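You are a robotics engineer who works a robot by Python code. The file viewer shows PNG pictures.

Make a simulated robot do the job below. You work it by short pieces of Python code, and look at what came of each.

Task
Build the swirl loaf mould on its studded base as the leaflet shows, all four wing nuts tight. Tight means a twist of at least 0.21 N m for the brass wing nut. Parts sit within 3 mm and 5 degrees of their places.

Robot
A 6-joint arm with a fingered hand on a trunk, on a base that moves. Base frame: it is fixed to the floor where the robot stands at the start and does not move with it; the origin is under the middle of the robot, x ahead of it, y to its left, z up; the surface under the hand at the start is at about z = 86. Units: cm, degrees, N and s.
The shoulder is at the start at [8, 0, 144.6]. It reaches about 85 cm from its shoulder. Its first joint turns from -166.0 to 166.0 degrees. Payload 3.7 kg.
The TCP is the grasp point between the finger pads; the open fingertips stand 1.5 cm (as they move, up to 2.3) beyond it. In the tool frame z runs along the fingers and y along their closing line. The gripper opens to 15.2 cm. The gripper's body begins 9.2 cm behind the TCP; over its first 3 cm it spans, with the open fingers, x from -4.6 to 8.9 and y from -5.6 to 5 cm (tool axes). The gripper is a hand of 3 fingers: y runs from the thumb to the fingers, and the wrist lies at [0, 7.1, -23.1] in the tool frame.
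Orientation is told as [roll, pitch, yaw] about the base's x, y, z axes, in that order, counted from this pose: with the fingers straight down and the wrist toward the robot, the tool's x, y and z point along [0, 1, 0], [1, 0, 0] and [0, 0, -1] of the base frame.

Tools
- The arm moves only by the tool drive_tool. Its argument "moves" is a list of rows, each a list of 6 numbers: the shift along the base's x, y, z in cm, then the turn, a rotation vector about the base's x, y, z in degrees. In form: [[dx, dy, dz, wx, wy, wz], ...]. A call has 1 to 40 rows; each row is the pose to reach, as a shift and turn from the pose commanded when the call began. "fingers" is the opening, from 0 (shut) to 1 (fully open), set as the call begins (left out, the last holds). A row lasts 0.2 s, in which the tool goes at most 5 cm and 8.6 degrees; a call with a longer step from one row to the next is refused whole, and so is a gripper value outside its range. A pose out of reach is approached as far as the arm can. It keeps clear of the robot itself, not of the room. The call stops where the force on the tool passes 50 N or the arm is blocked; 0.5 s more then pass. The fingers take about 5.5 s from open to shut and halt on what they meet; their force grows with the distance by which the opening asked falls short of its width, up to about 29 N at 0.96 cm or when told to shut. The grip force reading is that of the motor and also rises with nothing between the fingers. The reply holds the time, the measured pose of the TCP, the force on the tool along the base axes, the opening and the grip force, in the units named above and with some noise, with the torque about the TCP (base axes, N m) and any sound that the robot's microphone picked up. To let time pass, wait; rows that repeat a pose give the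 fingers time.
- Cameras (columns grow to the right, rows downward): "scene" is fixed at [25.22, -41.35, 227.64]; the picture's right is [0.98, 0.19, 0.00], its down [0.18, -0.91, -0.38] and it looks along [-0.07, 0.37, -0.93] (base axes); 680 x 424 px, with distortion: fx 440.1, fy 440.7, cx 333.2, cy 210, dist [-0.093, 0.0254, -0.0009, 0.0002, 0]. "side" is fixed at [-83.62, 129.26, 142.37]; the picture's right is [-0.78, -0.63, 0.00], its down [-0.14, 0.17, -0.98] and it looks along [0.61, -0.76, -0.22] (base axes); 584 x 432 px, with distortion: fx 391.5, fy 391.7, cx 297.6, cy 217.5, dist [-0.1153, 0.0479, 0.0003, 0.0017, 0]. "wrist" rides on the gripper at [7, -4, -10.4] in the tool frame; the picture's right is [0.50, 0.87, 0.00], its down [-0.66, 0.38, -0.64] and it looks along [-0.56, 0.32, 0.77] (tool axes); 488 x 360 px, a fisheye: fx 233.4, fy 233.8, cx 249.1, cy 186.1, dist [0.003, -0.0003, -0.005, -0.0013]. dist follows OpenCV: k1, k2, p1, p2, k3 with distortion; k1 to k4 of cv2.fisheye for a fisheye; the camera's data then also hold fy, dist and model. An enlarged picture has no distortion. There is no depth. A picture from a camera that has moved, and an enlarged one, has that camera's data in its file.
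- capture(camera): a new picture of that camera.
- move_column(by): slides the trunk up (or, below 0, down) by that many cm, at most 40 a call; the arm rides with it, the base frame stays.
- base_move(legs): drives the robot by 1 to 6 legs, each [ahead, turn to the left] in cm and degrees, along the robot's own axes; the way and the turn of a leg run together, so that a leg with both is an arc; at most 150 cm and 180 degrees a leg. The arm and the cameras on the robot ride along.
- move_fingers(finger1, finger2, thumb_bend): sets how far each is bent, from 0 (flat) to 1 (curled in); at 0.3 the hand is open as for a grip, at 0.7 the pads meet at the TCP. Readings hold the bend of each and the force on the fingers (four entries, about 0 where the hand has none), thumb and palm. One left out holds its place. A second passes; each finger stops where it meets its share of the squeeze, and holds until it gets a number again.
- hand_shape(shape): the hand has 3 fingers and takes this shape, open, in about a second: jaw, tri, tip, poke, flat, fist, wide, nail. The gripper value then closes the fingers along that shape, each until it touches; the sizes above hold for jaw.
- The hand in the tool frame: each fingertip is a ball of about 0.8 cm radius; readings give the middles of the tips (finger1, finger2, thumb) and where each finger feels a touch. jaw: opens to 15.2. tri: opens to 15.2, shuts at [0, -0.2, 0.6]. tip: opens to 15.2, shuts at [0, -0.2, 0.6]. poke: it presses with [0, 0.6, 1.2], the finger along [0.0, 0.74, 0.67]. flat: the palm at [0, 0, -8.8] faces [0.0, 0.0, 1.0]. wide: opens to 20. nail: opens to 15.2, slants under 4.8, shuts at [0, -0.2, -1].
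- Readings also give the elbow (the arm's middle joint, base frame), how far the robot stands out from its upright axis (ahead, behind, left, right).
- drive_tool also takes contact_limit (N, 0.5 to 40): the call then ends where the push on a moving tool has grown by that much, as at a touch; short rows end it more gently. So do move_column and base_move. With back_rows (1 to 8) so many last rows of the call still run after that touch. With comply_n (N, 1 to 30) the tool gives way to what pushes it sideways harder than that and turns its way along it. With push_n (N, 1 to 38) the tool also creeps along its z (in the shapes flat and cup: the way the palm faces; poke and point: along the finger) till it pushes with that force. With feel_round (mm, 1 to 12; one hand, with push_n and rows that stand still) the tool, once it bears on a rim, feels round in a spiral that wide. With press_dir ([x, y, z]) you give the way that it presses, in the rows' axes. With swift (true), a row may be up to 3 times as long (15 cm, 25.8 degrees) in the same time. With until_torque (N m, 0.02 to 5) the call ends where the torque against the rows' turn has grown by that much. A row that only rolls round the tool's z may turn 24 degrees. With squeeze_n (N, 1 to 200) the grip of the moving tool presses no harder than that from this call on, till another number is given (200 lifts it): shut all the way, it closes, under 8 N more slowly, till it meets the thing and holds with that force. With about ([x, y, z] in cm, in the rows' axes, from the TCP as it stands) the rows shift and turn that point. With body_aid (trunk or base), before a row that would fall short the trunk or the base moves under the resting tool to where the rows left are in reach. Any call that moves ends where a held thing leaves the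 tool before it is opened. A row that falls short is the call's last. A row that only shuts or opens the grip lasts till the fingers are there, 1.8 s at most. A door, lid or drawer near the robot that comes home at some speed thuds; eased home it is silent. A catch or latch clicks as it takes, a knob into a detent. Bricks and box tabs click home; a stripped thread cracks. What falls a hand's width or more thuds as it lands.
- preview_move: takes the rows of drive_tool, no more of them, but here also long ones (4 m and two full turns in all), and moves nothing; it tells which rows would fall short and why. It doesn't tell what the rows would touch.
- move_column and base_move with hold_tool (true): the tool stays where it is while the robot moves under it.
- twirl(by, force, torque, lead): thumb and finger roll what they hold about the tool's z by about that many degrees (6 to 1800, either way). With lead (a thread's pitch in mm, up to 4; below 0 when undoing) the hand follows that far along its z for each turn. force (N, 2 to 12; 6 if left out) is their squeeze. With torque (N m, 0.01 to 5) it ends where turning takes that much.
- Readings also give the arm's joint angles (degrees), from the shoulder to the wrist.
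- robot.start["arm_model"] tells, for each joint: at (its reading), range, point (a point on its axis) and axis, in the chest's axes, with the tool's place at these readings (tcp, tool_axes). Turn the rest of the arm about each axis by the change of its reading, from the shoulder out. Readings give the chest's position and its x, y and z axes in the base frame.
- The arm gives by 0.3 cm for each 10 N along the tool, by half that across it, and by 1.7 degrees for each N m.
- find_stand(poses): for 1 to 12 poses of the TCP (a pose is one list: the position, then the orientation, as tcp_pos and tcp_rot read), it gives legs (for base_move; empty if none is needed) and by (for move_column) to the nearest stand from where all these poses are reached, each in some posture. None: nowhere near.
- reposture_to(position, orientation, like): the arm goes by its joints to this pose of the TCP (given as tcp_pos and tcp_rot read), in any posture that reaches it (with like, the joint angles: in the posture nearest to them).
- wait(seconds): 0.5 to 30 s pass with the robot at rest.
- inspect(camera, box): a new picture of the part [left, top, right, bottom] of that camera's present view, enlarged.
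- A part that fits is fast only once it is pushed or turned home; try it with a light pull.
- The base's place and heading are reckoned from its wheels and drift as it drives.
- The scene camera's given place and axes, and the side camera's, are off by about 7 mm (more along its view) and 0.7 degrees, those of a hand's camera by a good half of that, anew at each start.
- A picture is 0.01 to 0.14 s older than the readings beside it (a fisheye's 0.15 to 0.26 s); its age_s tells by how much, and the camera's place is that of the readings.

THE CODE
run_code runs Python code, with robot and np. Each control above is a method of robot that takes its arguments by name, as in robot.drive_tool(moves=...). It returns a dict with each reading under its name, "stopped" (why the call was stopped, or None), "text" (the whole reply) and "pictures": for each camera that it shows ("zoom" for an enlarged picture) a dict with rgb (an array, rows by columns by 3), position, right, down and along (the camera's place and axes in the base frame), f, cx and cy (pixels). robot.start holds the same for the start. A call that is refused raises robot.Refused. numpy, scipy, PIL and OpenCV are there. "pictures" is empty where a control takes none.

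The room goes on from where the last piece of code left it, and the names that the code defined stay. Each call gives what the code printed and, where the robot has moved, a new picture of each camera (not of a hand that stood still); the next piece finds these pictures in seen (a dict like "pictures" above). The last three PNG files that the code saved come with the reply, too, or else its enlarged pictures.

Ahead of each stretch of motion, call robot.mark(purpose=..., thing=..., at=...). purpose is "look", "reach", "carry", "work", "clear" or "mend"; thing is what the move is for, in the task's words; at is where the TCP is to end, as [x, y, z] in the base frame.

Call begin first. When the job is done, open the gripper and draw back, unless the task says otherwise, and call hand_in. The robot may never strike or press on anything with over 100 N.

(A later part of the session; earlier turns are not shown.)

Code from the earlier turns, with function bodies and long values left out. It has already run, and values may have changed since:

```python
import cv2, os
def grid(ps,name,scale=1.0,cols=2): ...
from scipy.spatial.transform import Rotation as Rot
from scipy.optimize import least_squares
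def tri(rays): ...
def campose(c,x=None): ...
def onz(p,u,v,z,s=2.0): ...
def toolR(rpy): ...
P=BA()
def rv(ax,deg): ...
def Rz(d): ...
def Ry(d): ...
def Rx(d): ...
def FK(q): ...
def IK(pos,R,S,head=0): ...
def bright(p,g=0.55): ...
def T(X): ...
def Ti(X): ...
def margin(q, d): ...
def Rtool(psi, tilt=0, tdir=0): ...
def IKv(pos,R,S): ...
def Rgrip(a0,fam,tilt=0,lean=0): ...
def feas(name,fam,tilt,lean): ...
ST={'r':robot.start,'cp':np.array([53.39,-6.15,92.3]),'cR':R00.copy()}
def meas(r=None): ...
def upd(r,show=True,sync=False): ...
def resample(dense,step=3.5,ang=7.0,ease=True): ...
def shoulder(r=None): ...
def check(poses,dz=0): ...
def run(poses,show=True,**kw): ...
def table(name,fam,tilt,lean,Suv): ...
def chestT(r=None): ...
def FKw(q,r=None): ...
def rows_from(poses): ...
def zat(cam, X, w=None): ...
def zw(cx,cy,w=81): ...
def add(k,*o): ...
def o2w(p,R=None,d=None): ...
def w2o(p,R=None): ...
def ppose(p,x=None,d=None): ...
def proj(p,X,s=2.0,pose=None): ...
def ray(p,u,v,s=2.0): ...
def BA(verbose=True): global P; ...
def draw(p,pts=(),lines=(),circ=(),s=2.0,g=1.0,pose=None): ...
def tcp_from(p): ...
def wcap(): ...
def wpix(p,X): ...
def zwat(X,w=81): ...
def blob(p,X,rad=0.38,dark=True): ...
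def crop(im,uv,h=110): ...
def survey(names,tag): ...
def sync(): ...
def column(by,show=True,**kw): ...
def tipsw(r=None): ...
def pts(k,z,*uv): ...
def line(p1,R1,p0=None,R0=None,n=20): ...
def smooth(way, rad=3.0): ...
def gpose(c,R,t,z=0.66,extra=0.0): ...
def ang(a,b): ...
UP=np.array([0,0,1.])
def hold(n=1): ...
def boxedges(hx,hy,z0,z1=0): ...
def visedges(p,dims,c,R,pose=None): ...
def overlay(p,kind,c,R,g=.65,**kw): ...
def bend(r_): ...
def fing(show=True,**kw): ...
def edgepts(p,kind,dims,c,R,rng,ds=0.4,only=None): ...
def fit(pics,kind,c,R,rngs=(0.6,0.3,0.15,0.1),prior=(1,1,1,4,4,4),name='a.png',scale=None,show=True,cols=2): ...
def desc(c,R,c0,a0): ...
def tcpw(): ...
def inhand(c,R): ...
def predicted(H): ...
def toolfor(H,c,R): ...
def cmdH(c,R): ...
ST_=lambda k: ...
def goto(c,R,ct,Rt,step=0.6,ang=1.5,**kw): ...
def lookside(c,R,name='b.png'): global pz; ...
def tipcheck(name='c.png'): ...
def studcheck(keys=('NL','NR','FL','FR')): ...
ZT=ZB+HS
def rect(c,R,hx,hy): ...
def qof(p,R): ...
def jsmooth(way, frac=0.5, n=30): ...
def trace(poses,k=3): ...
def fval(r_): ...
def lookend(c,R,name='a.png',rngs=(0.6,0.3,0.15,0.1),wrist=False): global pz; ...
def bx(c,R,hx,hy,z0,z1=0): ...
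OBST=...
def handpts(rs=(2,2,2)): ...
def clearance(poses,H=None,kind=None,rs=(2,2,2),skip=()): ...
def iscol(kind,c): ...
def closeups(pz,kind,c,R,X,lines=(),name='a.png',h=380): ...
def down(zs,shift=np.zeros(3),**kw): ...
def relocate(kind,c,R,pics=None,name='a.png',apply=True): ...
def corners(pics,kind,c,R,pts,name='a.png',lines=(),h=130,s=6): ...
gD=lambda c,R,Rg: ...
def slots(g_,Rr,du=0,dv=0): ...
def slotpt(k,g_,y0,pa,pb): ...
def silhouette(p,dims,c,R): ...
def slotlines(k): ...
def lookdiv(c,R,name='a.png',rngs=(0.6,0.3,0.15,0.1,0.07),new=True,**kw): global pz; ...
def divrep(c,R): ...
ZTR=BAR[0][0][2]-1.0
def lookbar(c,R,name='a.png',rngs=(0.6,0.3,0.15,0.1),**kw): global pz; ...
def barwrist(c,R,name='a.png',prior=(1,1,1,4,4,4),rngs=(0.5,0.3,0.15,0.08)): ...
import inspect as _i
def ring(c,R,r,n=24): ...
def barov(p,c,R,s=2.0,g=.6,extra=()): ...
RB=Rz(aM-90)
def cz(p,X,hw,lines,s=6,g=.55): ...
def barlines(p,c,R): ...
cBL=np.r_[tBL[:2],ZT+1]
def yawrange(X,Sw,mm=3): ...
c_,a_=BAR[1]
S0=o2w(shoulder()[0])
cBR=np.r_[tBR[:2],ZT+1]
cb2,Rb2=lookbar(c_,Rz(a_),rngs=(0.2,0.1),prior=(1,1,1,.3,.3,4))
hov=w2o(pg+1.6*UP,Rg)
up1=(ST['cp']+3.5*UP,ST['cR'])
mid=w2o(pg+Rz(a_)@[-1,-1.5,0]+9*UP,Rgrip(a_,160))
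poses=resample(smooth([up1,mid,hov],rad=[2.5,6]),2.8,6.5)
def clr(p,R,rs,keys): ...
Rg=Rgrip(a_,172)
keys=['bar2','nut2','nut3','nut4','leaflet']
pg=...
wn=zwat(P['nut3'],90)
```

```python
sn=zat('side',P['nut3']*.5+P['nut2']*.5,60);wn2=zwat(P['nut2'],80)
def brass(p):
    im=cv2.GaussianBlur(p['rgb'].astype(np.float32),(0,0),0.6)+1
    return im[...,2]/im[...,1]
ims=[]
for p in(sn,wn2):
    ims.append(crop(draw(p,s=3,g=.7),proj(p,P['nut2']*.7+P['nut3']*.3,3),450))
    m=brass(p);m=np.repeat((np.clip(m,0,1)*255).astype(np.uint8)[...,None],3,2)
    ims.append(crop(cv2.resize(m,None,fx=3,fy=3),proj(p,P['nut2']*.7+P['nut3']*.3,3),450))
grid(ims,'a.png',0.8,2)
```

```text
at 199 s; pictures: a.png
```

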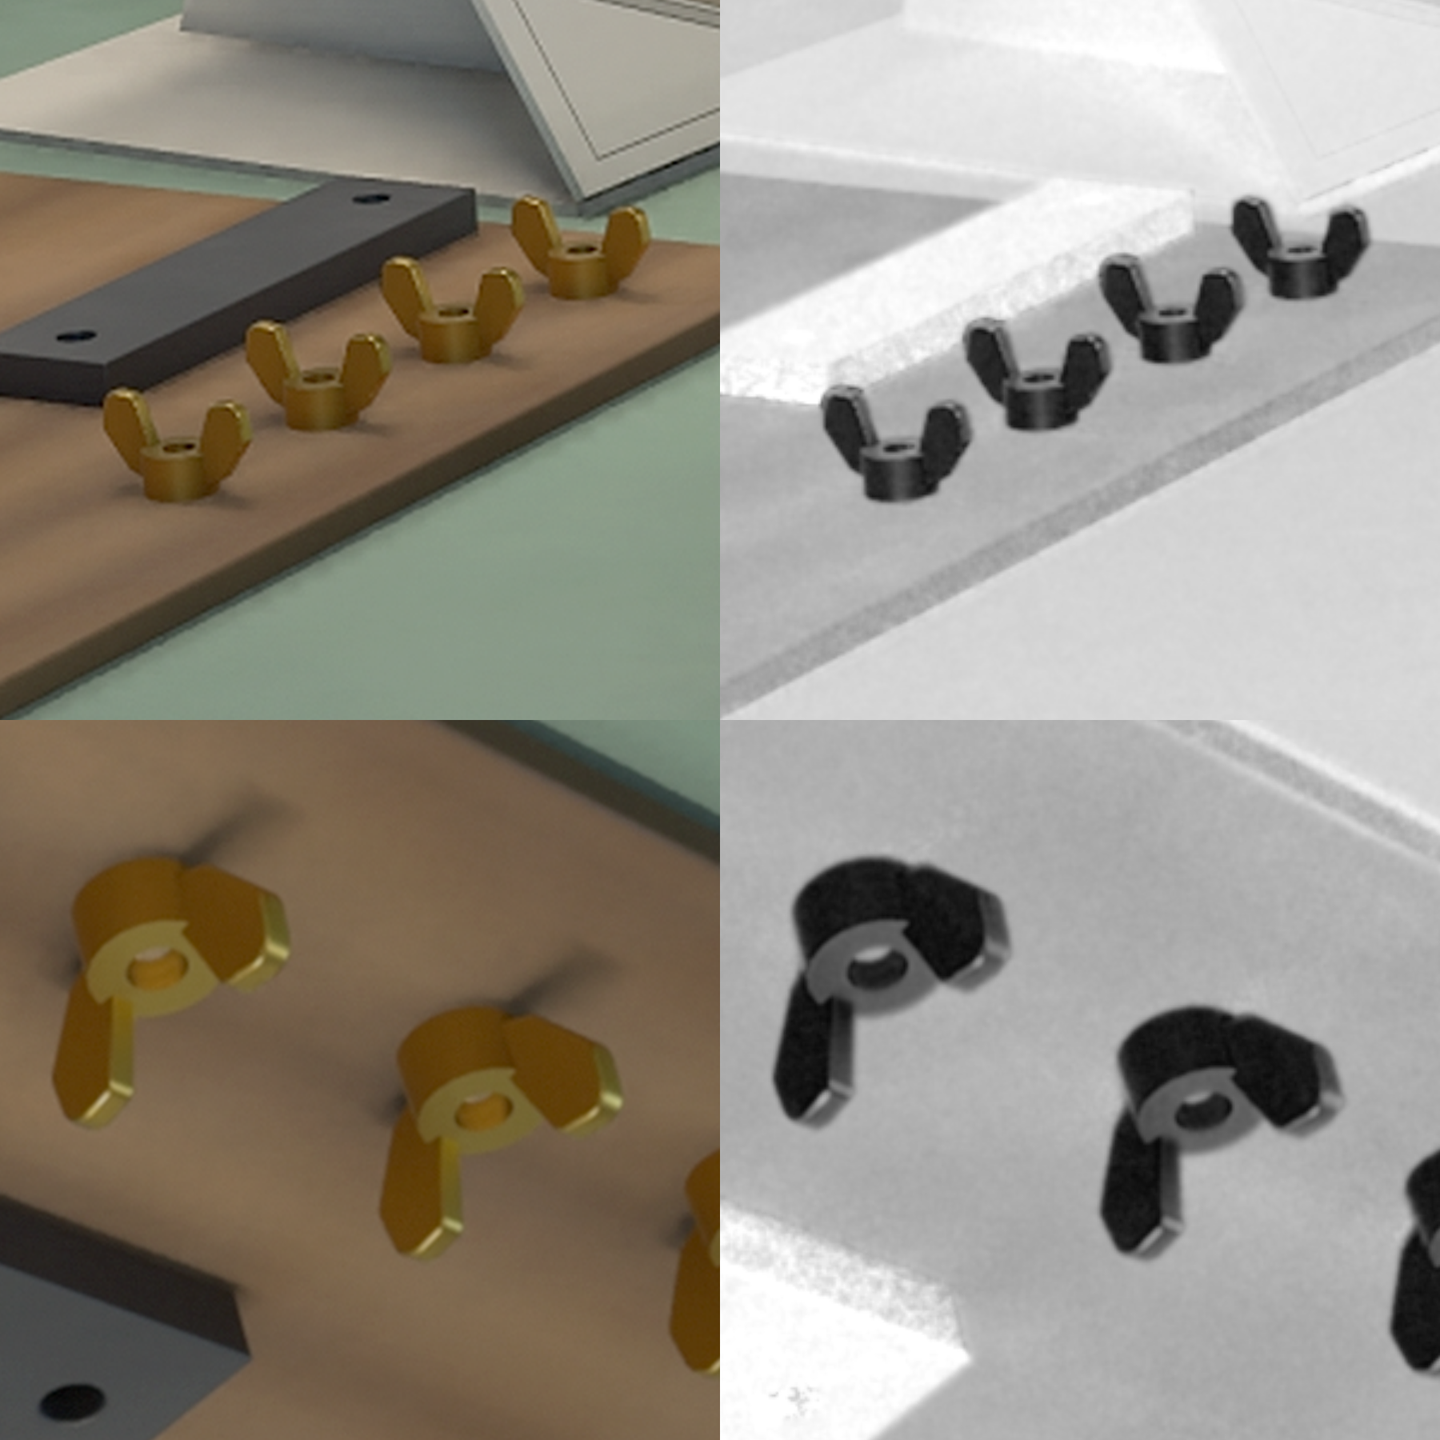

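```python
NUT=dict(rh=0.72,hh=0.8,t=0.16,x0=0.52,x1=0.95,x2=1.35,x3=1.55,x4=0.8,zt=1.8,z3=1.25,z4=0.2)
def nutparts(N=None):
    N=N or NUT;th=np.linspace(0,2*np.pi,24,endpoint=False)
    hub=np.array([[N['rh']*np.cos(t),N['rh']*np.sin(t),z] for z in(0,N['hh']) for t in th])
    pr=[(N['x0'],N['hh']),(N['x1'],N['zt']),(N['x2'],N['zt']),(N['x3'],N['z3']),(N['x4'],N['z4']),(N['x0'],N['z4'])]
    return [hub]+[np.array([[s*x,y,z] for y in(-N['t'],N['t']) for x,z in pr]) for s in(1,-1)]
def nuthulls(p,c,R,pose,N=None,s=1.0):
    out=[]
    for q in nutparts(N):
        uv=proj(p,c+q@R.T,s,pose);out.append(uv[cv2.convexHull(uv.astype(np.float32),returnPoints=False).ravel()])
    return out
def sdist(hulls,X):
    D=[]
    for h in hulls:
        e=np.roll(h,-1,0)-h;n=np.c_[e[:,1],-e[:,0]];n/=np.linalg.norm(n,axis=1,keepdims=True)+1e-12
        n*=np.sign(((h-h.mean(0))*n).sum(1))[:,None]
        D.append((X@n.T-(h*n).sum(1)).max(1))
    return np.min(D,0)
def nutpts(p,c,R,pose,rng,thr=0.56,front=True):
    if 'nc' not in p:
        im=cv2.GaussianBlur(p['rgb'].astype(np.float32),(0,0),0.7)+1;k=3
        im=cv2.resize(im,None,fx=k,fy=k,interpolation=cv2.INTER_CUBIC)
        m=(im[...,2]/im[...,1]<thr).astype(np.uint8);teal=((im[...,0]/im[...,1]<0.66)&(im[...,2]/im[...,1]>0.8)).astype(np.uint8)
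        teal=cv2.dilate(cv2.erode(teal,np.ones((5,5))),cv2.getStructuringElement(cv2.MORPH_ELLIPSE,(31,31)))
        cs=[q[:,0] for q in cv2.findContours(m,cv2.RETR_EXTERNAL,cv2.CHAIN_APPROX_NONE)[0] if len(q)>40]
        q=np.vstack(cs)[::3] if cs else np.zeros((0,2),int)
        p['nc']=((q+0.5)/k-0.5,teal[q[:,1],q[:,0]]>0)
    X,tl=p['nc'];sc=p['f']/((c-pose[0])@pose[1][:,2])
    if front: X=X[~tl]
    if len(X)==0: return X,sc
    X=X[abs(sdist(nuthulls(p,c,R,pose),X))/sc<rng]
    return X[::max(1,len(X)//200)],sc
def nutview(p,c,R,X=None,hw=3.0,px=450,lines=(),g=.6):
    pose=ppose(p);sc=p['f']/((c-pose[0])@pose[1][:,2]);s=px/(2*hw*sc);uv=proj(p,c+R@[0,0,0.6],1.0,pose)
    M=np.array([[s,0,px/2-s*uv[0]],[0,s,px/2-s*uv[1]]]);im=cv2.warpAffine(bright(p,g),M,(px,px),flags=cv2.INTER_CUBIC)
    W=lambda q:np.round((np.atleast_2d(q)*s+M[:,2])*16).astype(np.int32)
    for h in nuthulls(p,c,R,pose): cv2.polylines(im,[W(h)],True,(0,255,0),1,cv2.LINE_AA,4)
    for a,b in list(lines)+ring(c+R@[0,0,NUT['hh']],R,0.31): cv2.polylines(im,[W(proj(p,np.array([a,b]),1.0,pose))],False,(0,255,255),1,cv2.LINE_AA,4)
    if X is not None:
        for q in (W(X) if len(X) else []): cv2.circle(im,tuple(int(v) for v in q),14,(255,0,0),-1,cv2.LINE_AA,4)
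    return im
def nutfit(pics,c,R,rngs=(0.5,0.25,0.12),prior=(1,1,1,5,5,30),name='a.png',lines=(),show=True,wts=None):
    c0=np.array(c,float);R0=R.copy();x=np.zeros(6);po=[ppose(p) for p in pics];wts=wts or [1]*len(pics)
    mk=lambda x:(c0+x[:3],Rot.from_rotvec(np.radians(x[3:])).as_matrix()@R0)
    for rng in rngs:
        D=[nutpts(p,*mk(x),q,rng) for p,q in zip(pics,po)]
        def res(x):
            c,R=mk(x);return np.concatenate([x/np.array(prior)*0.1]+[w*sdist(nuthulls(p,c,R,q),X)/sc for p,q,(X,sc),w in zip(pics,po,D,wts) if len(X)])
        x=least_squares(res,x,loss='cauchy',f_scale=max(0.03,rng/4),diff_step=None,x_scale=[1,1,1,30,30,30]).x
    c,R=mk(x)
    if show: print([f"{p['cam']}:{len(X)} med{np.median(abs(sdist(nuthulls(p,c,R,q),X)))/sc:.3f}" for p,q,(X,sc) in zip(pics,po,D) if len(X)])
    if name: grid([nutview(p,c,R,X,lines=lines) for p,(X,sc) in zip(pics,D)],name,1,len(pics))
    return c,R
# shape: each picture of each nut gets its own shift
obs=[(sn,k) for k in(1,2,3,4)]+[(wn2,2),(wn2,3)]
est=[nutfit([p],np.r_[P[f'nut{k}'][:2],ZTR],Rz(22),prior=(.3,.3,.3,.1,.1,30),name=None) for p,k in obs]
kk=list(NUT)
for it in range(2):
    D=[nutpts(p,c,R,ppose(p),0.25) for (p,k),(c,R) in zip(obs,est)];po=[ppose(p) for p,k in obs];N0=np.array([NUT[k] for k in kk])
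    def res(x):
        N=dict(zip(kk,N0+x[:len(kk)]));y=x[len(kk):].reshape(-1,4)
        return np.concatenate([x[:len(kk)]*.1,y[:,:3].ravel()*.5]+[sdist(nuthulls(p,c+d[:3],Rz(d[3]*30)@R,q,N),X)/sc for (p,k),(c,R),q,(X,sc),d in zip(obs,est,po,D,y)])
    x=least_squares(res,np.zeros(len(kk)+4*len(obs)),loss='cauchy',f_scale=0.04).x
    NUT=dict(zip(kk,N0+x[:len(kk)]));est=[(c+d[:3],Rz(d[3]*30)@R) for (c,R),d in zip(est,x[len(kk):].reshape(-1,4))]
print({k:round(float(v),2) for k,v in NUT.items()})
yawof=lambda R:np.degrees(np.arctan2(R[1,0],R[0,0]))
for (p,k),(c,R) in zip(obs,est): print(k,c,yawof(R),P[f'nut{k}'])
grid([nutview(p,c,R,X,hw=2.2) for (p,k),(c,R),(X,sc) in zip(obs,est,D)],'a.png',1,3)
```

```text
['side:168 med0.028']
['side:198 med0.029']
['side:155 med0.031']
['side:177 med0.030']
['wrist:327 med0.026']
['wrist:330 med0.025']
{'rh': 0.71, 'hh': 0.85, 't': 0.14, 'x0': 0.47, 'x1': 0.86, 'x2': 1.47, 'x3': 1.6, 'x4': 1.0, 'zt': 1.86, 'z3': 1.19, 'z4': 0.31}
1 [65.31 35.51 86.77] 23.45635879903246 [65.36 35.45 87.6 ]
2 [57.99 36.99 90.08] 19.145552255939055 [67.07 31.1  87.6 ]
3 [68.69 26.77 86.77] 24.187413721265017 [68.78 26.73 87.6 ]
4 [70.41 22.38 86.74] 22.80680181098828 [70.49 22.37 87.61]
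2 [66.6  30.46 87.27] 20.92652539860786 [67.07 31.1  87.6 ]
3 [68.29 26.17 87.28] 21.03872038828294 [68.78 26.73 87.6 ]
at 199 s; pictures: a.png
```

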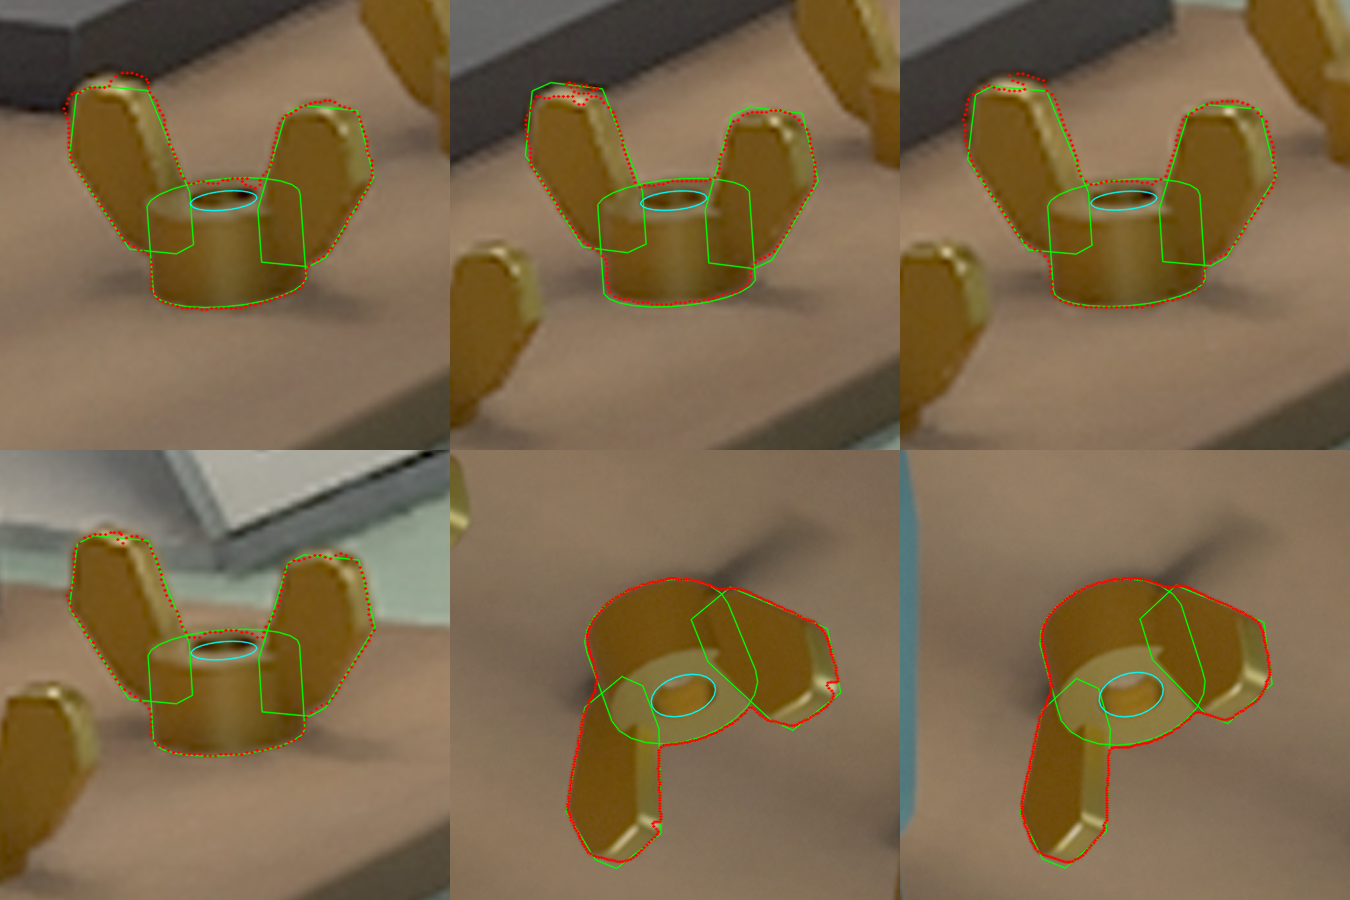

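```python
NUTC={k:np.r_[P[f'nut{k}'][:2],ZTR] for k in(1,2,3,4)};aN=21.5
for k in NUTC:
    OBST[f'nut{k}']=bx(NUTC[k],Rz(aN),1.58,0.16,ZTR+.3,ZTR+1.8);OBST[f'hub{k}']=bx(NUTC[k],Rz(aN),.65,.71,ZTR,ZTR+.85)
keys=['bar2','nut2','nut3','nut4','hub4','leaflet']
for fam,r_,off in((172,4.2,1.25),(170,4.3,1.35),(125,4.0,-1.1)):
    for sh in(-2.0,-1.5,-1,-.5,0,1.5,2,2.25,2.5,3):
        pg=c_+Rz(a_)@[-off,sh,0]+0.83*UP
        print(fam,r_,off,sh,clr(pg,Rgrip(a_,fam),(r_,)*3,keys),np.round([IKv(pg+z*UP,Rgrip(a_,fam),S0)[0] for z in(0,3)],1))
for fam,r_,off,sh in((174,4.1,1.15,2.25),(175,4.05,1.1,2.25),(175,4.05,1.1,2.5)):
        pg=c_+Rz(a_)@[-off,sh,0]+0.83*UP
        print(fam,r_,off,sh,clr(pg,Rgrip(a_,fam),(r_,)*3,keys),np.round([IKv(pg+z*UP,Rgrip(a_,fam),S0)[0] for z in(0,3)],1))
```

```text
172 4.2 1.25 -2.0 [ 0.26 57.45 57.12 57.13 56.83  1.16] [-1.8 -2.5]
172 4.2 1.25 -1.5 [ 0.26 57.4  57.11 57.16 56.85  1.41] [-0.9 -1.6]
172 4.2 1.25 -1 [ 0.26 57.35 57.1  57.18 56.87  1.72] [ 0.1 -0.7]
172 4.2 1.25 -0.5 [ 0.26 57.31 57.09 57.21 56.89  2.06] [1.  0.1]
172 4.2 1.25 0 [ 0.26 57.27 57.09 57.24 56.92  2.43] [2. 1.]
172 4.2 1.25 1.5 [ 0.26 57.17 57.1  57.36 57.03  3.66] [4.8 3.5]
172 4.2 1.25 2 [ 0.26 57.15 57.11 57.41 57.07  4.1 ] [5.7 4.4]
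172 4.2 1.25 2.25 [ 0.26 57.14 57.12 57.44 57.1   4.32] [6.2 4.8]
172 4.2 1.25 2.5 [ 0.26 57.13 57.13 57.47 57.12  4.55] [6.7 5.2]
172 4.2 1.25 3 [ 0.31 57.11 57.15 57.52 57.18  5.  ] [7.6 6.1]
170 4.3 1.35 -2.0 [ 0.25 57.43 57.12 57.14 56.84  1.4 ] [1.4 0.4]
170 4.3 1.35 -1.5 [ 0.25 57.38 57.1  57.17 56.86  1.62] [2.3 1.3]
170 4.3 1.35 -1 [ 0.25 57.33 57.1  57.19 56.88  1.9 ] [3.3 2.1]
170 4.3 1.35 -0.5 [ 0.25 57.29 57.09 57.23 56.91  2.21] [4.2 3. ]
170 4.3 1.35 0 [ 0.25 57.25 57.09 57.26 56.94  2.56] [5.1 3.8]
170 4.3 1.35 1.5 [ 0.25 57.16 57.11 57.39 57.05  3.73] [8.  6.4]
170 4.3 1.35 2 [ 0.25 57.14 57.12 57.44 57.1   4.16] [8.9 7.2]
170 4.3 1.35 2.25 [ 0.25 57.13 57.13 57.47 57.12  4.37] [9.4 7.7]
170 4.3 1.35 2.5 [ 0.25 57.12 57.14 57.49 57.15  4.59] [9.8 8.1]
170 4.3 1.35 3 [ 0.32 57.11 57.16 57.55 57.2   5.04] [10.7  8.9]
125 4.0 -1.1 -2.0 [ 0.22 57.14 57.16 57.53 57.2   3.49] [ 6.6 15.5]
125 4.0 -1.1 -1.5 [ 0.22 57.13 57.19 57.59 57.26  3.89] [ 6.5 15.4]
125 4.0 -1.1 -1 [ 0.22 57.12 57.21 57.65 57.32  4.31] [ 6.4 15.2]
125 4.0 -1.1 -0.5 [ 0.22 57.11 57.24 57.72 57.38  4.74] [ 6.2 15.1]
125 4.0 -1.1 0 [ 0.22 57.11 57.28 57.79 57.45  5.18] [ 6.1 14.9]
125 4.0 -1.1 1.5 [ 0.22 57.13 57.4  58.02 57.67  6.09] [ 5.4 14.3]
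125 4.0 -1.1 2 [ 0.22 57.14 57.45 58.11 57.75  6.41] [ 5.2 14. ]
125 4.0 -1.1 2.25 [ 0.22 57.15 57.48 58.16 57.8   6.58] [ 5.  13.9]
125 4.0 -1.1 2.5 [ 0.22 57.16 57.51 58.2  57.84  6.75] [ 4.9 13.7]
125 4.0 -1.1 3 [ 0.23 57.18 57.56 58.3  57.93  7.1 ] [ 4.6 13.4]
174 4.1 1.15 2.25 [ 0.25 57.15 57.11 57.41 57.07  4.3 ] [3.  1.9]
175 4.05 1.1 2.25 [ 0.24 57.15 57.11 57.4  57.06  4.29] [1.4 0.5]
175 4.05 1.1 2.5 [ 0.24 57.14 57.12 57.43 57.08  4.52] [1.9 0.9]
at 199 s; pictures: none, as the robot has not moved
```

```python
def box2(c,R,hx,hy,z0,z1): return (np.r_[c[:2],(z0+z1)/2],R,np.array([hx,hy,(z1-z0)/2]))
OBST['bar1']=box2(cBL,RB,1.7,6.55,ZT,ZT+1)
for k in NUTC:
    OBST[f'nut{k}']=box2(NUTC[k],Rz(aN),1.58,0.16,ZTR+.3,ZTR+1.8);OBST[f'hub{k}']=box2(NUTC[k],Rz(aN),.65,.71,ZTR,ZTR+.85)
for fam,r_,off in((172,4.2,1.25),(170,4.3,1.35),(174,4.1,1.15),(125,4.0,-1.1)):
    for sh in(-2.0,-1.5,-1,-.5,0,1.5,2,2.25,2.5,3):
        pg=c_+Rz(a_)@[-off,sh,0]+0.83*UP
        print(fam,r_,off,sh,clr(pg,Rgrip(a_,fam),(r_,)*3,keys),np.round([IKv(pg+z*UP,Rgrip(a_,fam),S0)[0] for z in(0,3)],1))
```

```text
172 4.2 1.25 -2.0 [0.26 1.97 1.1  0.98 1.27 1.16] [-1.8 -2.5]
172 4.2 1.25 -1.5 [0.26 1.56 1.3  0.56 1.07 1.41] [-0.9 -1.6]
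172 4.2 1.25 -1 [0.26 1.2  1.59 0.22 0.89 1.72] [ 0.1 -0.7]
172 4.2 1.25 -0.5 [ 0.26  0.89  1.93 -0.09  0.83  2.06] [1.  0.1]
172 4.2 1.25 0 [ 0.26  0.7   2.32 -0.31  0.83  2.43] [2. 1.]
172 4.2 1.25 1.5 [ 0.26  0.69  2.06 -0.06  0.86  3.66] [4.8 3.5]
172 4.2 1.25 2 [0.26 0.86 1.59 0.26 0.99 4.1 ] [5.7 4.4]
172 4.2 1.25 2.25 [0.26 0.92 1.36 0.46 1.1  4.32] [6.2 4.8]
172 4.2 1.25 2.5 [0.26 1.02 1.13 0.67 1.2  4.55] [6.7 5.2]
172 4.2 1.25 3 [0.31 1.21 0.7  1.13 1.44 5.  ] [7.6 6.1]
170 4.3 1.35 -2.0 [0.25 1.86 1.15 0.85 1.03 1.4 ] [1.4 0.4]
170 4.3 1.35 -1.5 [0.25 1.47 1.38 0.39 0.8  1.62] [2.3 1.3]
170 4.3 1.35 -1 [ 0.25  1.12  1.69 -0.01  0.64  1.9 ] [3.3 2.1]
170 4.3 1.35 -0.5 [ 0.25  0.85  2.04 -0.3   0.58  2.21] [4.2 3. ]
170 4.3 1.35 0 [ 0.25  0.71  2.44 -0.58  0.58  2.56] [5.1 3.8]
170 4.3 1.35 1.5 [ 0.25  0.76  1.98 -0.03  0.67  3.73] [8.  6.4]
170 4.3 1.35 2 [0.25 0.91 1.49 0.3  0.83 4.16] [8.9 7.2]
170 4.3 1.35 2.25 [0.25 1.   1.25 0.5  0.95 4.37] [9.4 7.7]
170 4.3 1.35 2.5 [0.25 1.09 1.01 0.72 1.1  4.59] [9.8 8.1]
170 4.3 1.35 3 [0.32 1.27 0.55 1.17 1.37 5.04] [10.7  8.9]
174 4.1 1.15 -2.0 [0.25 2.1  1.04 1.13 1.51 0.94] [-5.1 -5.4]
174 4.1 1.15 -1.5 [0.25 1.68 1.24 0.75 1.33 1.23] [-4.1 -4.5]
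174 4.1 1.15 -1 [0.25 1.29 1.5  0.46 1.15 1.57] [-3.2 -3.7]
174 4.1 1.15 -0.5 [0.25 0.96 1.83 0.15 1.09 1.93] [-2.2 -2.8]
174 4.1 1.15 0 [ 0.25  0.71  2.2  -0.09  1.07  2.33] [-1.3 -1.9]
174 4.1 1.15 1.5 [ 0.25  0.65  2.17 -0.02  1.08  3.62] [1.6 0.6]
174 4.1 1.15 2 [0.25 0.77 1.71 0.27 1.19 4.07] [2.5 1.5]
174 4.1 1.15 2.25 [0.25 0.87 1.49 0.46 1.27 4.3 ] [3.  1.9]
174 4.1 1.15 2.5 [0.25 0.95 1.28 0.67 1.34 4.53] [3.5 2.3]
174 4.1 1.15 3 [0.27 1.15 0.88 1.11 1.56 4.99] [4.4 3.2]
125 4.0 -1.1 -2.0 [0.22 7.3  2.67 0.32 1.27 3.49] [ 6.6 15.5]
125 4.0 -1.1 -1.5 [0.22 6.8  2.19 0.73 1.4  3.89] [ 6.5 15.4]
125 4.0 -1.1 -1 [0.22 6.31 1.71 1.17 1.62 4.31] [ 6.4 15.2]
125 4.0 -1.1 -0.5 [0.22 5.81 1.25 1.64 1.92 4.74] [ 6.2 15.1]
125 4.0 -1.1 0 [0.22 5.32 0.81 2.12 2.27 5.18] [ 6.1 14.9]
125 4.0 -1.1 1.5 [ 0.22  3.84 -0.07  3.58  3.5   6.09] [ 5.4 14.3]
125 4.0 -1.1 2 [ 0.22  3.35 -0.04  4.07  3.94  6.41] [ 5.2 14. ]
125 4.0 -1.1 2.25 [0.22 3.1  0.05 4.32 4.17 6.58] [ 5.  13.9]
125 4.0 -1.1 2.5 [0.22 2.86 0.19 4.56 4.4  6.75] [ 4.9 13.7]
125 4.0 -1.1 3 [0.23 2.38 0.57 5.06 4.86 7.1 ] [ 4.6 13.4]
at 199 s; pictures: none, as the robot has not moved
```

```python
Rg=Rgrip(a_,174);pg=c_+Rz(a_)@[-1.15,2.6,0]+0.83*UP
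hov=w2o(pg+2.0*UP,Rg)
up1=(ST['cp']+4.6*UP,ST['cR'])
mid=w2o(pg+Rz(a_)@[-0.5,-0.5,0]+10*UP,Rgrip(a_,165))
poses=resample(smooth([up1,mid,hov],rad=[2.3,6]),2.8,6.5)
assert check(poses);clearance(poses,rs=(4.2,4.2,4.2))
robot.mark(purpose='clear',thing='first clamp bar',at=[float(x) for x in up1[0]])
r=run(hold(1),fingers=fval(4.1))
```

```text
n=17 dmax=53.8 j6min=-105.8 j7 -169.1..-119.6 j4 69..109 elbow zmin=115
clearance {'sN': (2.28, 0), 'sF': (2.14, 0), 'NL': (2.25, 0), 'FL': (1.62, 4), 'endL': (1.53, 0), 'pF': (1.7, 0), 'bar1': (1.17, 0), 'pN': (1.96, 0), 'table': (2.3, 16), 'bar2': (1.58, 16), 'nut1': (3.07, 16), 'nut2': (1.47, 16), 'nut3': (1.64, 16), 'nut4': (2.05, 16), 'hub2': (2.75, 16), 'hub3': (2.45, 16), 'hub4': (2.78, 16), 'hub1': (3.83, 16)}
clock: 200.4; tcp_pos: [64.31, 10.19, 98.52]; tcp_rot: [0.9, -4.7, 114.5]; force: [0.7, -0.2, -0.3]; mean force: [-0.04, 0.07, 0.22]; wrist_torque: [-0.04, 0.0, -0.01]; gripper_width: 6.54; finger_force: 0.0; bend: [0.53, 0.53, 0.53]; finger forces: [0.0, 0.1, 0.0, 0.0, 0.1, 0.0]; fingertips: [[3.5, 2.04, 0.62], [-3.58, 2.15, 0.65], [-0.01, -4.08, 0.64]]; joint angles: [26.2, 10.7, 0.0, 103.1, -34.3, -100.5, -118.2]; joints allow a turn about the tool's z of: [20.0, -50.0]
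err to goal [-0.13 -0.23 -0.08] [-0.09 -0.04  0.  ]
at 200 s; pictures: scene, wrist, side
```

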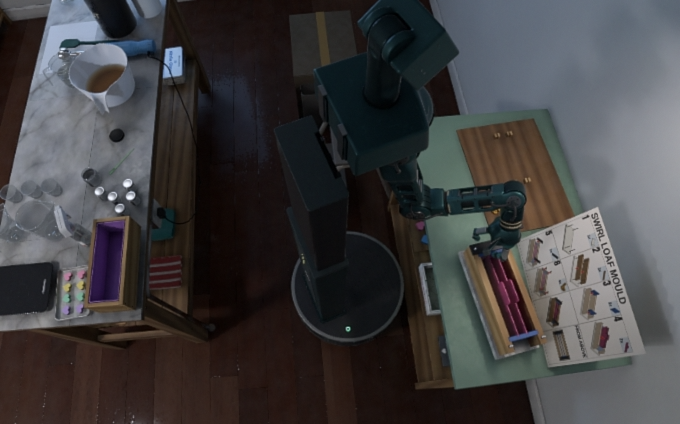

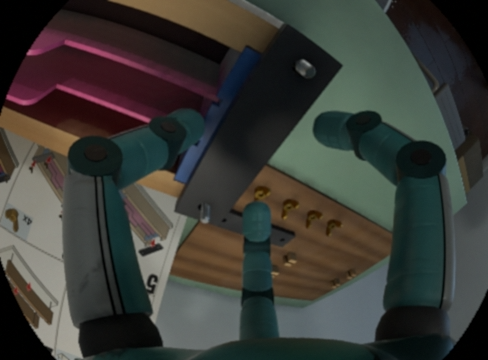

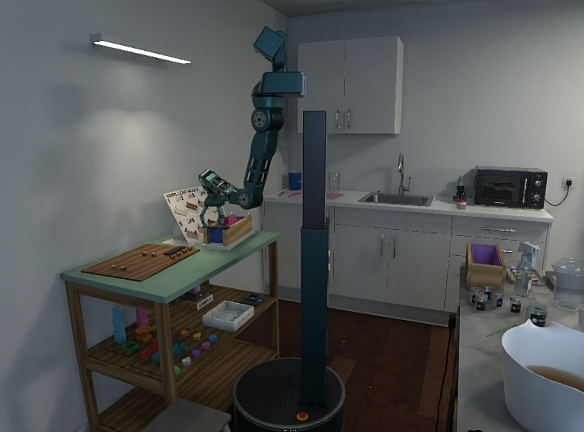

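```python
robot.mark(purpose='reach',thing='second clamp bar',at=[float(x) for x in w2o(pg)])
r=run(poses)
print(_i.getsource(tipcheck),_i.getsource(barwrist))
tp=tipsw();p_,R_=tcpw();print(p_-pg,(tp-c_)@Rz(a_))
pz=[zat('scene',c_),zat('side',c_),zw(250,150,240)]
grid([draw(p,lines=barlines(p,c_,Rz(a_)),circ=[(t,0.8) for t in tp],g=.65) for p in pz],'a.png',0.6,2)
```

```text
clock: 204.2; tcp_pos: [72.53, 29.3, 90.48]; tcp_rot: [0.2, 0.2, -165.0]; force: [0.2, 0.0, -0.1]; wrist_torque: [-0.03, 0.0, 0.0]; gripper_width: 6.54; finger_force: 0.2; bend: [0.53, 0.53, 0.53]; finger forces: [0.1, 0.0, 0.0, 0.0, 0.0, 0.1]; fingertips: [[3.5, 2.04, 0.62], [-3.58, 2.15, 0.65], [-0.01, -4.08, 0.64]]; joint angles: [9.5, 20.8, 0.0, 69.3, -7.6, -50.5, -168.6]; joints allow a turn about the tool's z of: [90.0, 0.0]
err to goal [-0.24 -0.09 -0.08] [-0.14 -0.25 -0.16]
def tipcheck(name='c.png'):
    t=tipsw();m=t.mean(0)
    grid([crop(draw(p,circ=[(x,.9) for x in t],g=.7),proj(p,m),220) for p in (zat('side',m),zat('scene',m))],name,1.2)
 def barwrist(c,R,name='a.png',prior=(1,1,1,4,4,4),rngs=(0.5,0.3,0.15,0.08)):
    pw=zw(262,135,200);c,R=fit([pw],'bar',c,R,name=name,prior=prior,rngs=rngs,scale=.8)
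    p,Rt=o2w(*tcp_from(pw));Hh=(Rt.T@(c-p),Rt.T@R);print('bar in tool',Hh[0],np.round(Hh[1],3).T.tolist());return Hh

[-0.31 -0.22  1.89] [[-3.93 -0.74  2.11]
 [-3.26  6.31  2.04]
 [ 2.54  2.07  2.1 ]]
at 204 s; pictures: scene, wrist, side, a.png
```

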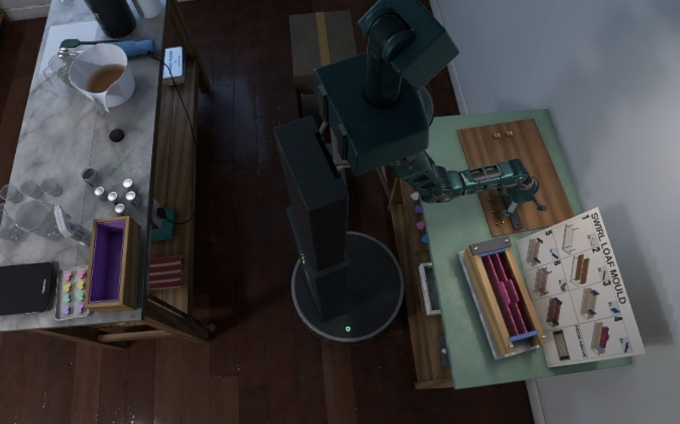

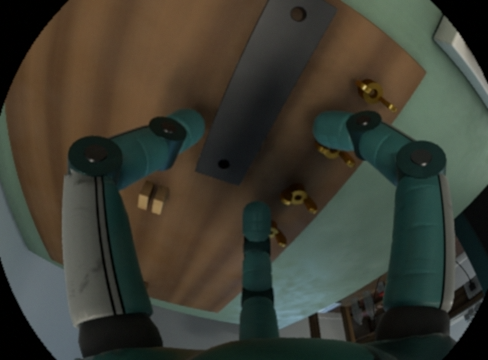

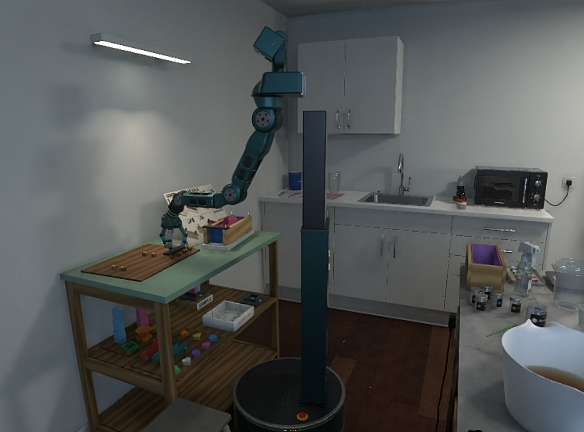

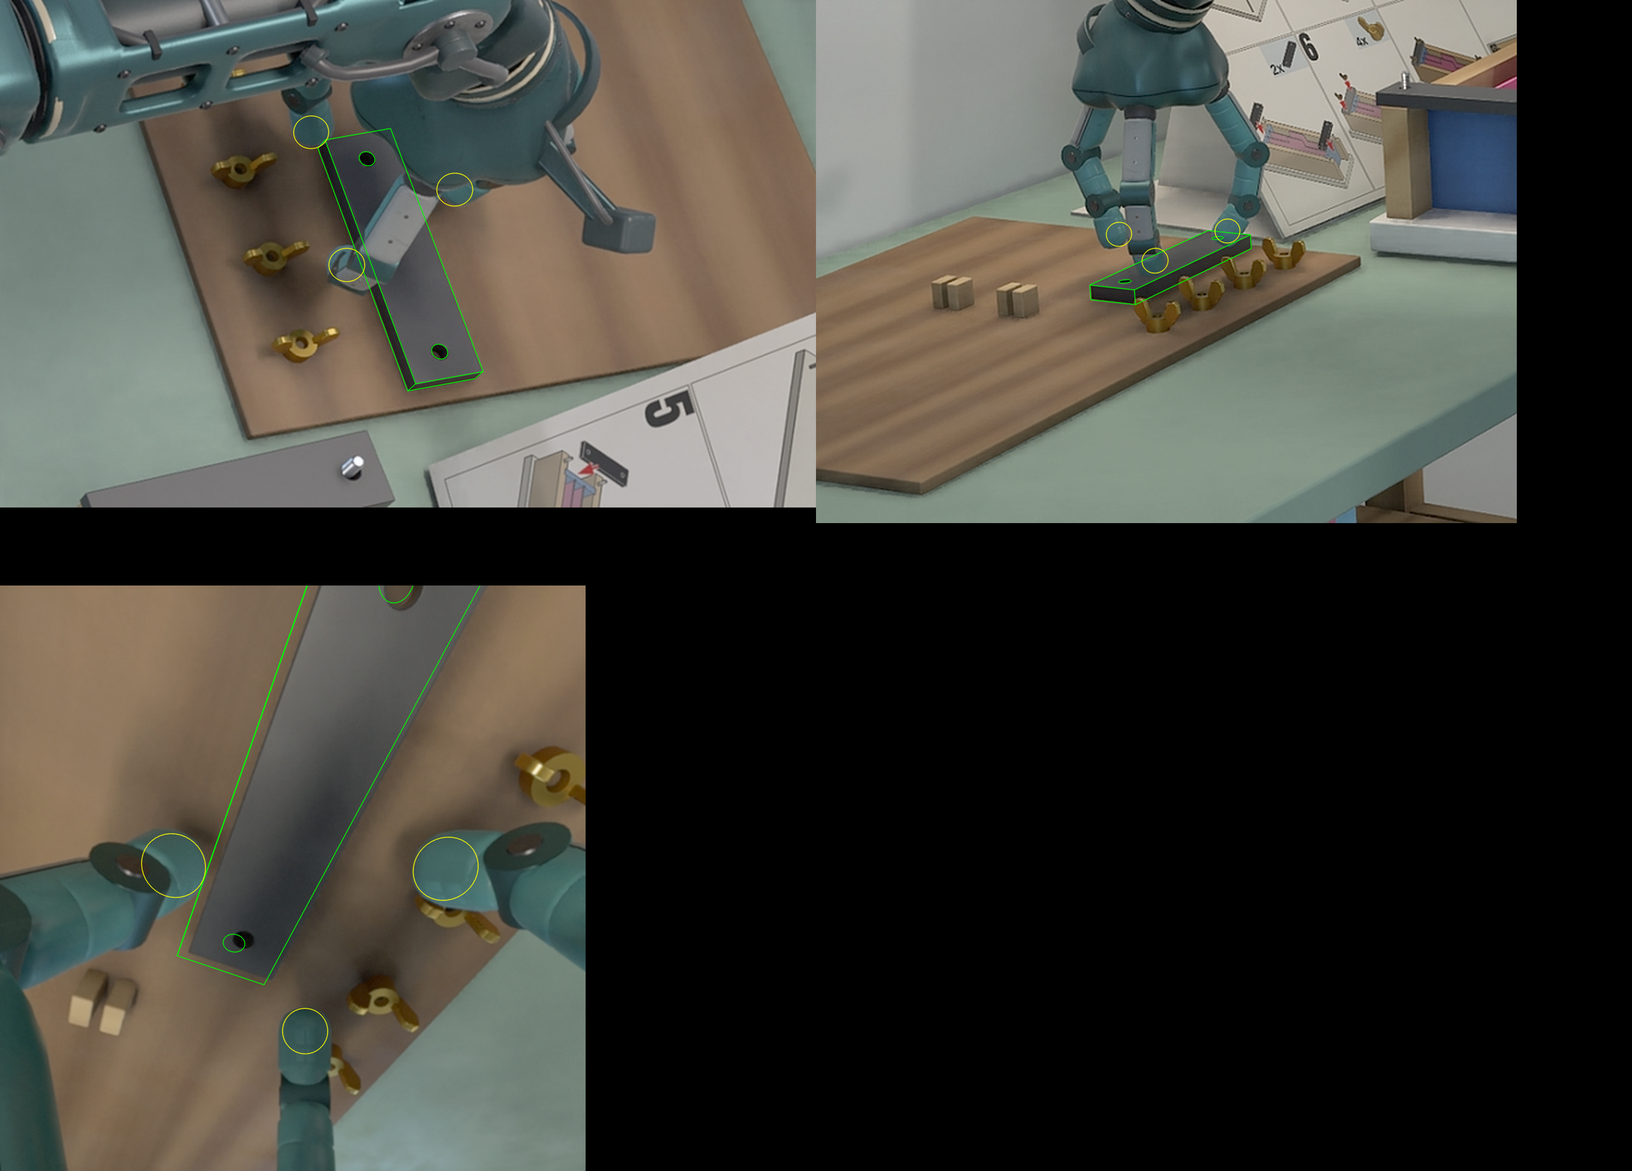

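```python
cw,Rw=fit([zw(250,150,240)],'bar',c_+Rz(a_)@[-.3,0,0],Rz(a_),prior=(1,1,.3,.3,.3,3),rngs=(0.3,0.15,0.08),name=None)
print(desc(cw,Rw,c_,a_),(tipsw()-cw)@Rw)
r=down([0.5,1.1,1.6,1.9,2.02],contact_limit=2.5)
pz=[zat('scene',c_),zat('side',c_)]
grid([draw(p,lines=barlines(p,c_,Rz(a_)),g=.65) for p in pz],'a.png',0.6,2)
```

```text
['wrist:96/96 med0.013']
[-0.34  0.11 -0.55  0.02  0.01  0.04] [[-3.59 -0.85  2.66]
 [-2.92  6.19  2.59]
 [ 2.88  1.96  2.65]]
n=5 dmax=55.1 j6min=-49.6 j7 -169.0..-168.3 j4 64..68 elbow zmin=117
clock: 205.5; tcp_pos: [72.59, 29.17, 88.44]; tcp_rot: [0.1, 0.2, -165.0]; force: [-0.3, 0.7, -0.5]; wrist_torque: [-0.03, -0.02, 0.0]; gripper_width: 6.54; finger_force: 0.0; bend: [0.53, 0.53, 0.53]; finger forces: [0.0, 0.0, 0.0, 0.1, 0.0, 0.0]; fingertips: [[3.5, 2.04, 0.62], [-3.58, 2.15, 0.65], [-0.01, -4.08, 0.64]]; joint angles: [9.5, 21.5, 0.0, 63.9, -8.2, -45.7, -167.6]; joints allow a turn about the tool's z of: [80.0, 0.0]
err to goal [-0.18 -0.22 -0.1 ] [-0.04 -0.22 -0.16]
at 206 s; pictures: scene, wrist, side, a.png
```

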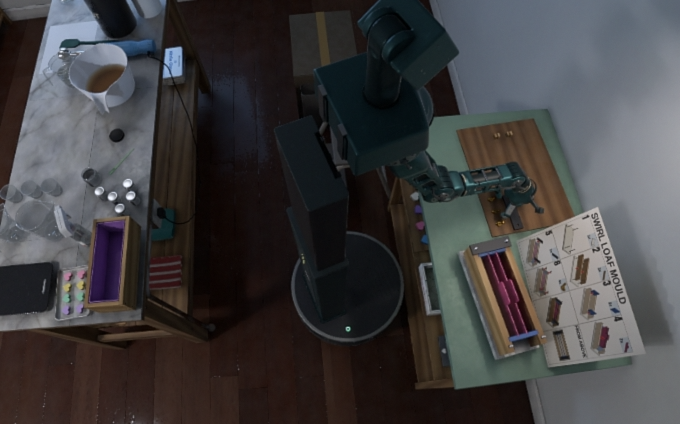

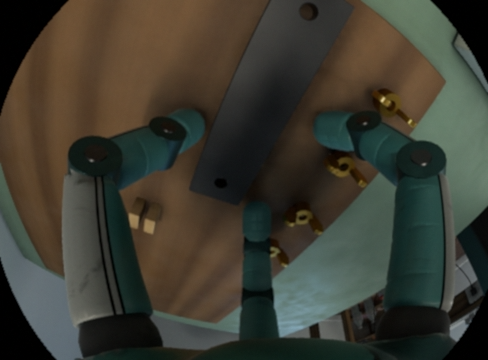

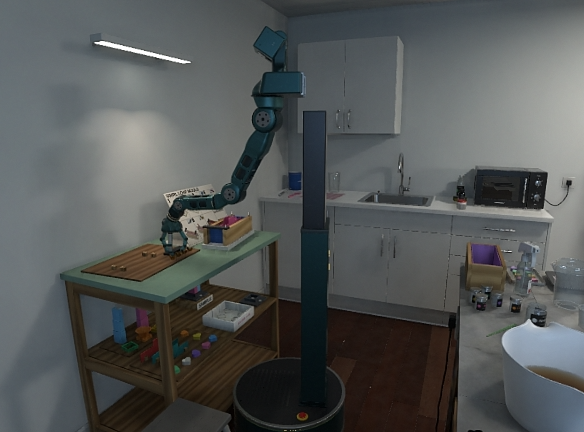

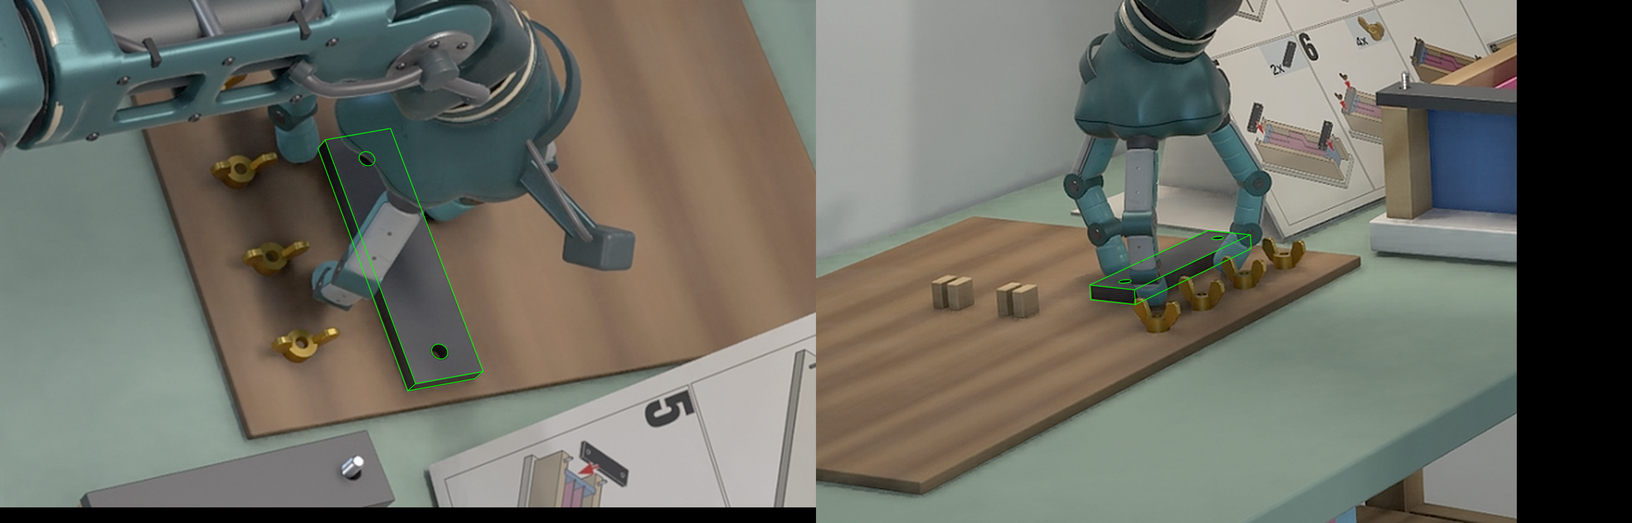

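```python
pw=zw(250,130,240)
cw,Rw=fit([pw],'bar',c_+Rz(a_)@[-.3,0.1,-.3],Rz(a_),prior=(1,1,.5,.3,.3,3),rngs=(0.3,0.15,0.08),name=None)
rel=(tipsw()-cw)@Rw;print(desc(cw,Rw,c_,a_),rel)
ps=zat('side',c_,60)
L=[]
for t in rel:
    q=c_+Rz(a_)@np.r_[t[:2],-1.0];L+=ring(q,np.eye(3),0.5)+[(q,q+UP)]
grid([crop(draw(ps,lines=L,s=4,g=.6),proj(ps,c_+Rz(a_)@[0,2,0],4),450)],'a.png',1,1)
```

```text
['wrist:101/101 med0.013']
[-0.25  0.15 -0.33  0.03  0.03  0.06] [[-3.61 -0.78  0.5 ]
 [-2.95  6.27  0.44]
 [ 2.85  2.04  0.49]]
at 206 s; pictures: a.png
```

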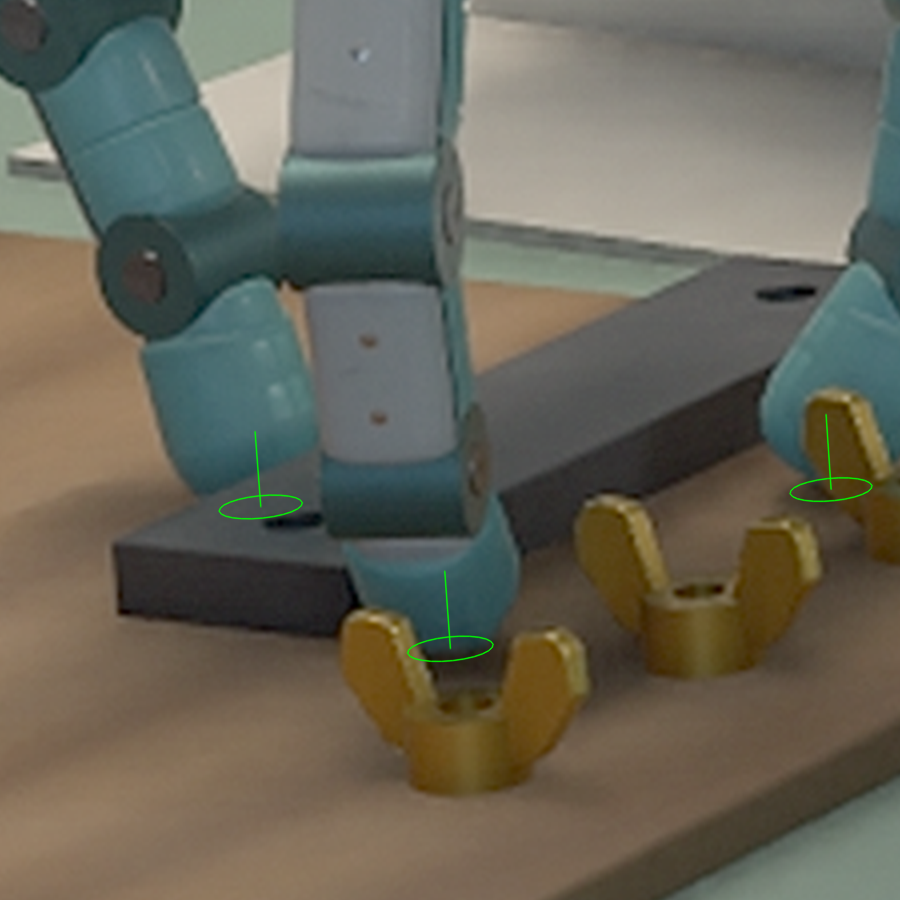

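```python
r=run(hold(2),fingers=fval(2.75),squeeze_n=14)
ff=r['finger forces']
if min(ff[0],ff[1],ff[4])>3:
    robot.mark(purpose='carry',thing='second clamp bar',at=[float(x) for x in w2o(cBR+RB@[-1.1,2.6,0.9])])
    r=down([-0.4,-1.1,-2.1,-3.1,-3.6])
    c1,R1=lookbar(c_+3.55*UP,Rz(a_-3))
    print(desc(c1,R1,c_,a_)); H=inhand(c1,R1);print(H[0],np.degrees(Rot.from_matrix(H[1]).as_rotvec()))
```

```text
clock: 206.8; tcp_pos: [72.48, 29.3, 88.61]; tcp_rot: [0.1, 0.3, -165.0]; force: [-1.6, -0.4, 3.9]; mean force: [-0.39, 0.28, 0.98]; wrist_torque: [0.0, 0.05, -0.04]; gripper_width: 4.69; finger_force: 13.6; bend: [0.64, 0.63, 0.57]; finger forces: [8.5, 8.5, 0.0, 0.1, 14.2, 0.0]; fingertips: [[2.04, 1.07, 0.26], [-1.99, 1.12, 0.28], [0.0, -3.32, 0.56]]; touch: [[1.95, 0.61, 1.06], [-2.01, 0.58, 1.06], [-0.03, -2.84, 0.65]]; joint angles: [9.5, 21.4, 0.0, 64.2, -8.1, -46.0, -167.7]; joints allow a turn about the tool's z of: [80.0, 0.0]
err to goal [-0.29 -0.09  0.07] [-0.02 -0.32 -0.16]
n=5 dmax=54.9 j6min=-54.4 j7 -169.8..-168.6 j4 65..73 elbow zmin=117
clock: 208.2; tcp_pos: [72.67, 29.28, 92.0]; tcp_rot: [0.1, 0.2, -165.0]; force: [0.0, 0.3, -0.5]; wrist_torque: [0.03, 0.01, -0.02]; gripper_width: 4.59; finger_force: 14.0; bend: [0.64, 0.64, 0.57]; finger forces: [7.6, 7.6, 0.1, 0.0, 14.6, 0.0]; fingertips: [[1.87, 1.13, 0.3], [-1.97, 1.14, 0.28], [0.0, -3.32, 0.56]]; touch: [[1.83, 0.61, 1.22], [-2.03, 0.58, 1.15], [-0.02, -2.87, 0.59]]; joint angles: [9.6, 20.4, 0.0, 73.4, -7.2, -54.2, -169.2]; joints allow a turn about the tool's z of: [100.0, 0.0]
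err to goal [-0.1  -0.11 -0.14] [-0.04 -0.22 -0.16]
['scene:77/82 med0.012', 'side:78/88 med0.020']
[-0.52  0.11  3.52  0.4  -4.64 -6.02]
[ 2.33 -1.15  0.76] [-124.38  124.89    3.76]
at 208 s; pictures: scene, wrist, side, a.png
```

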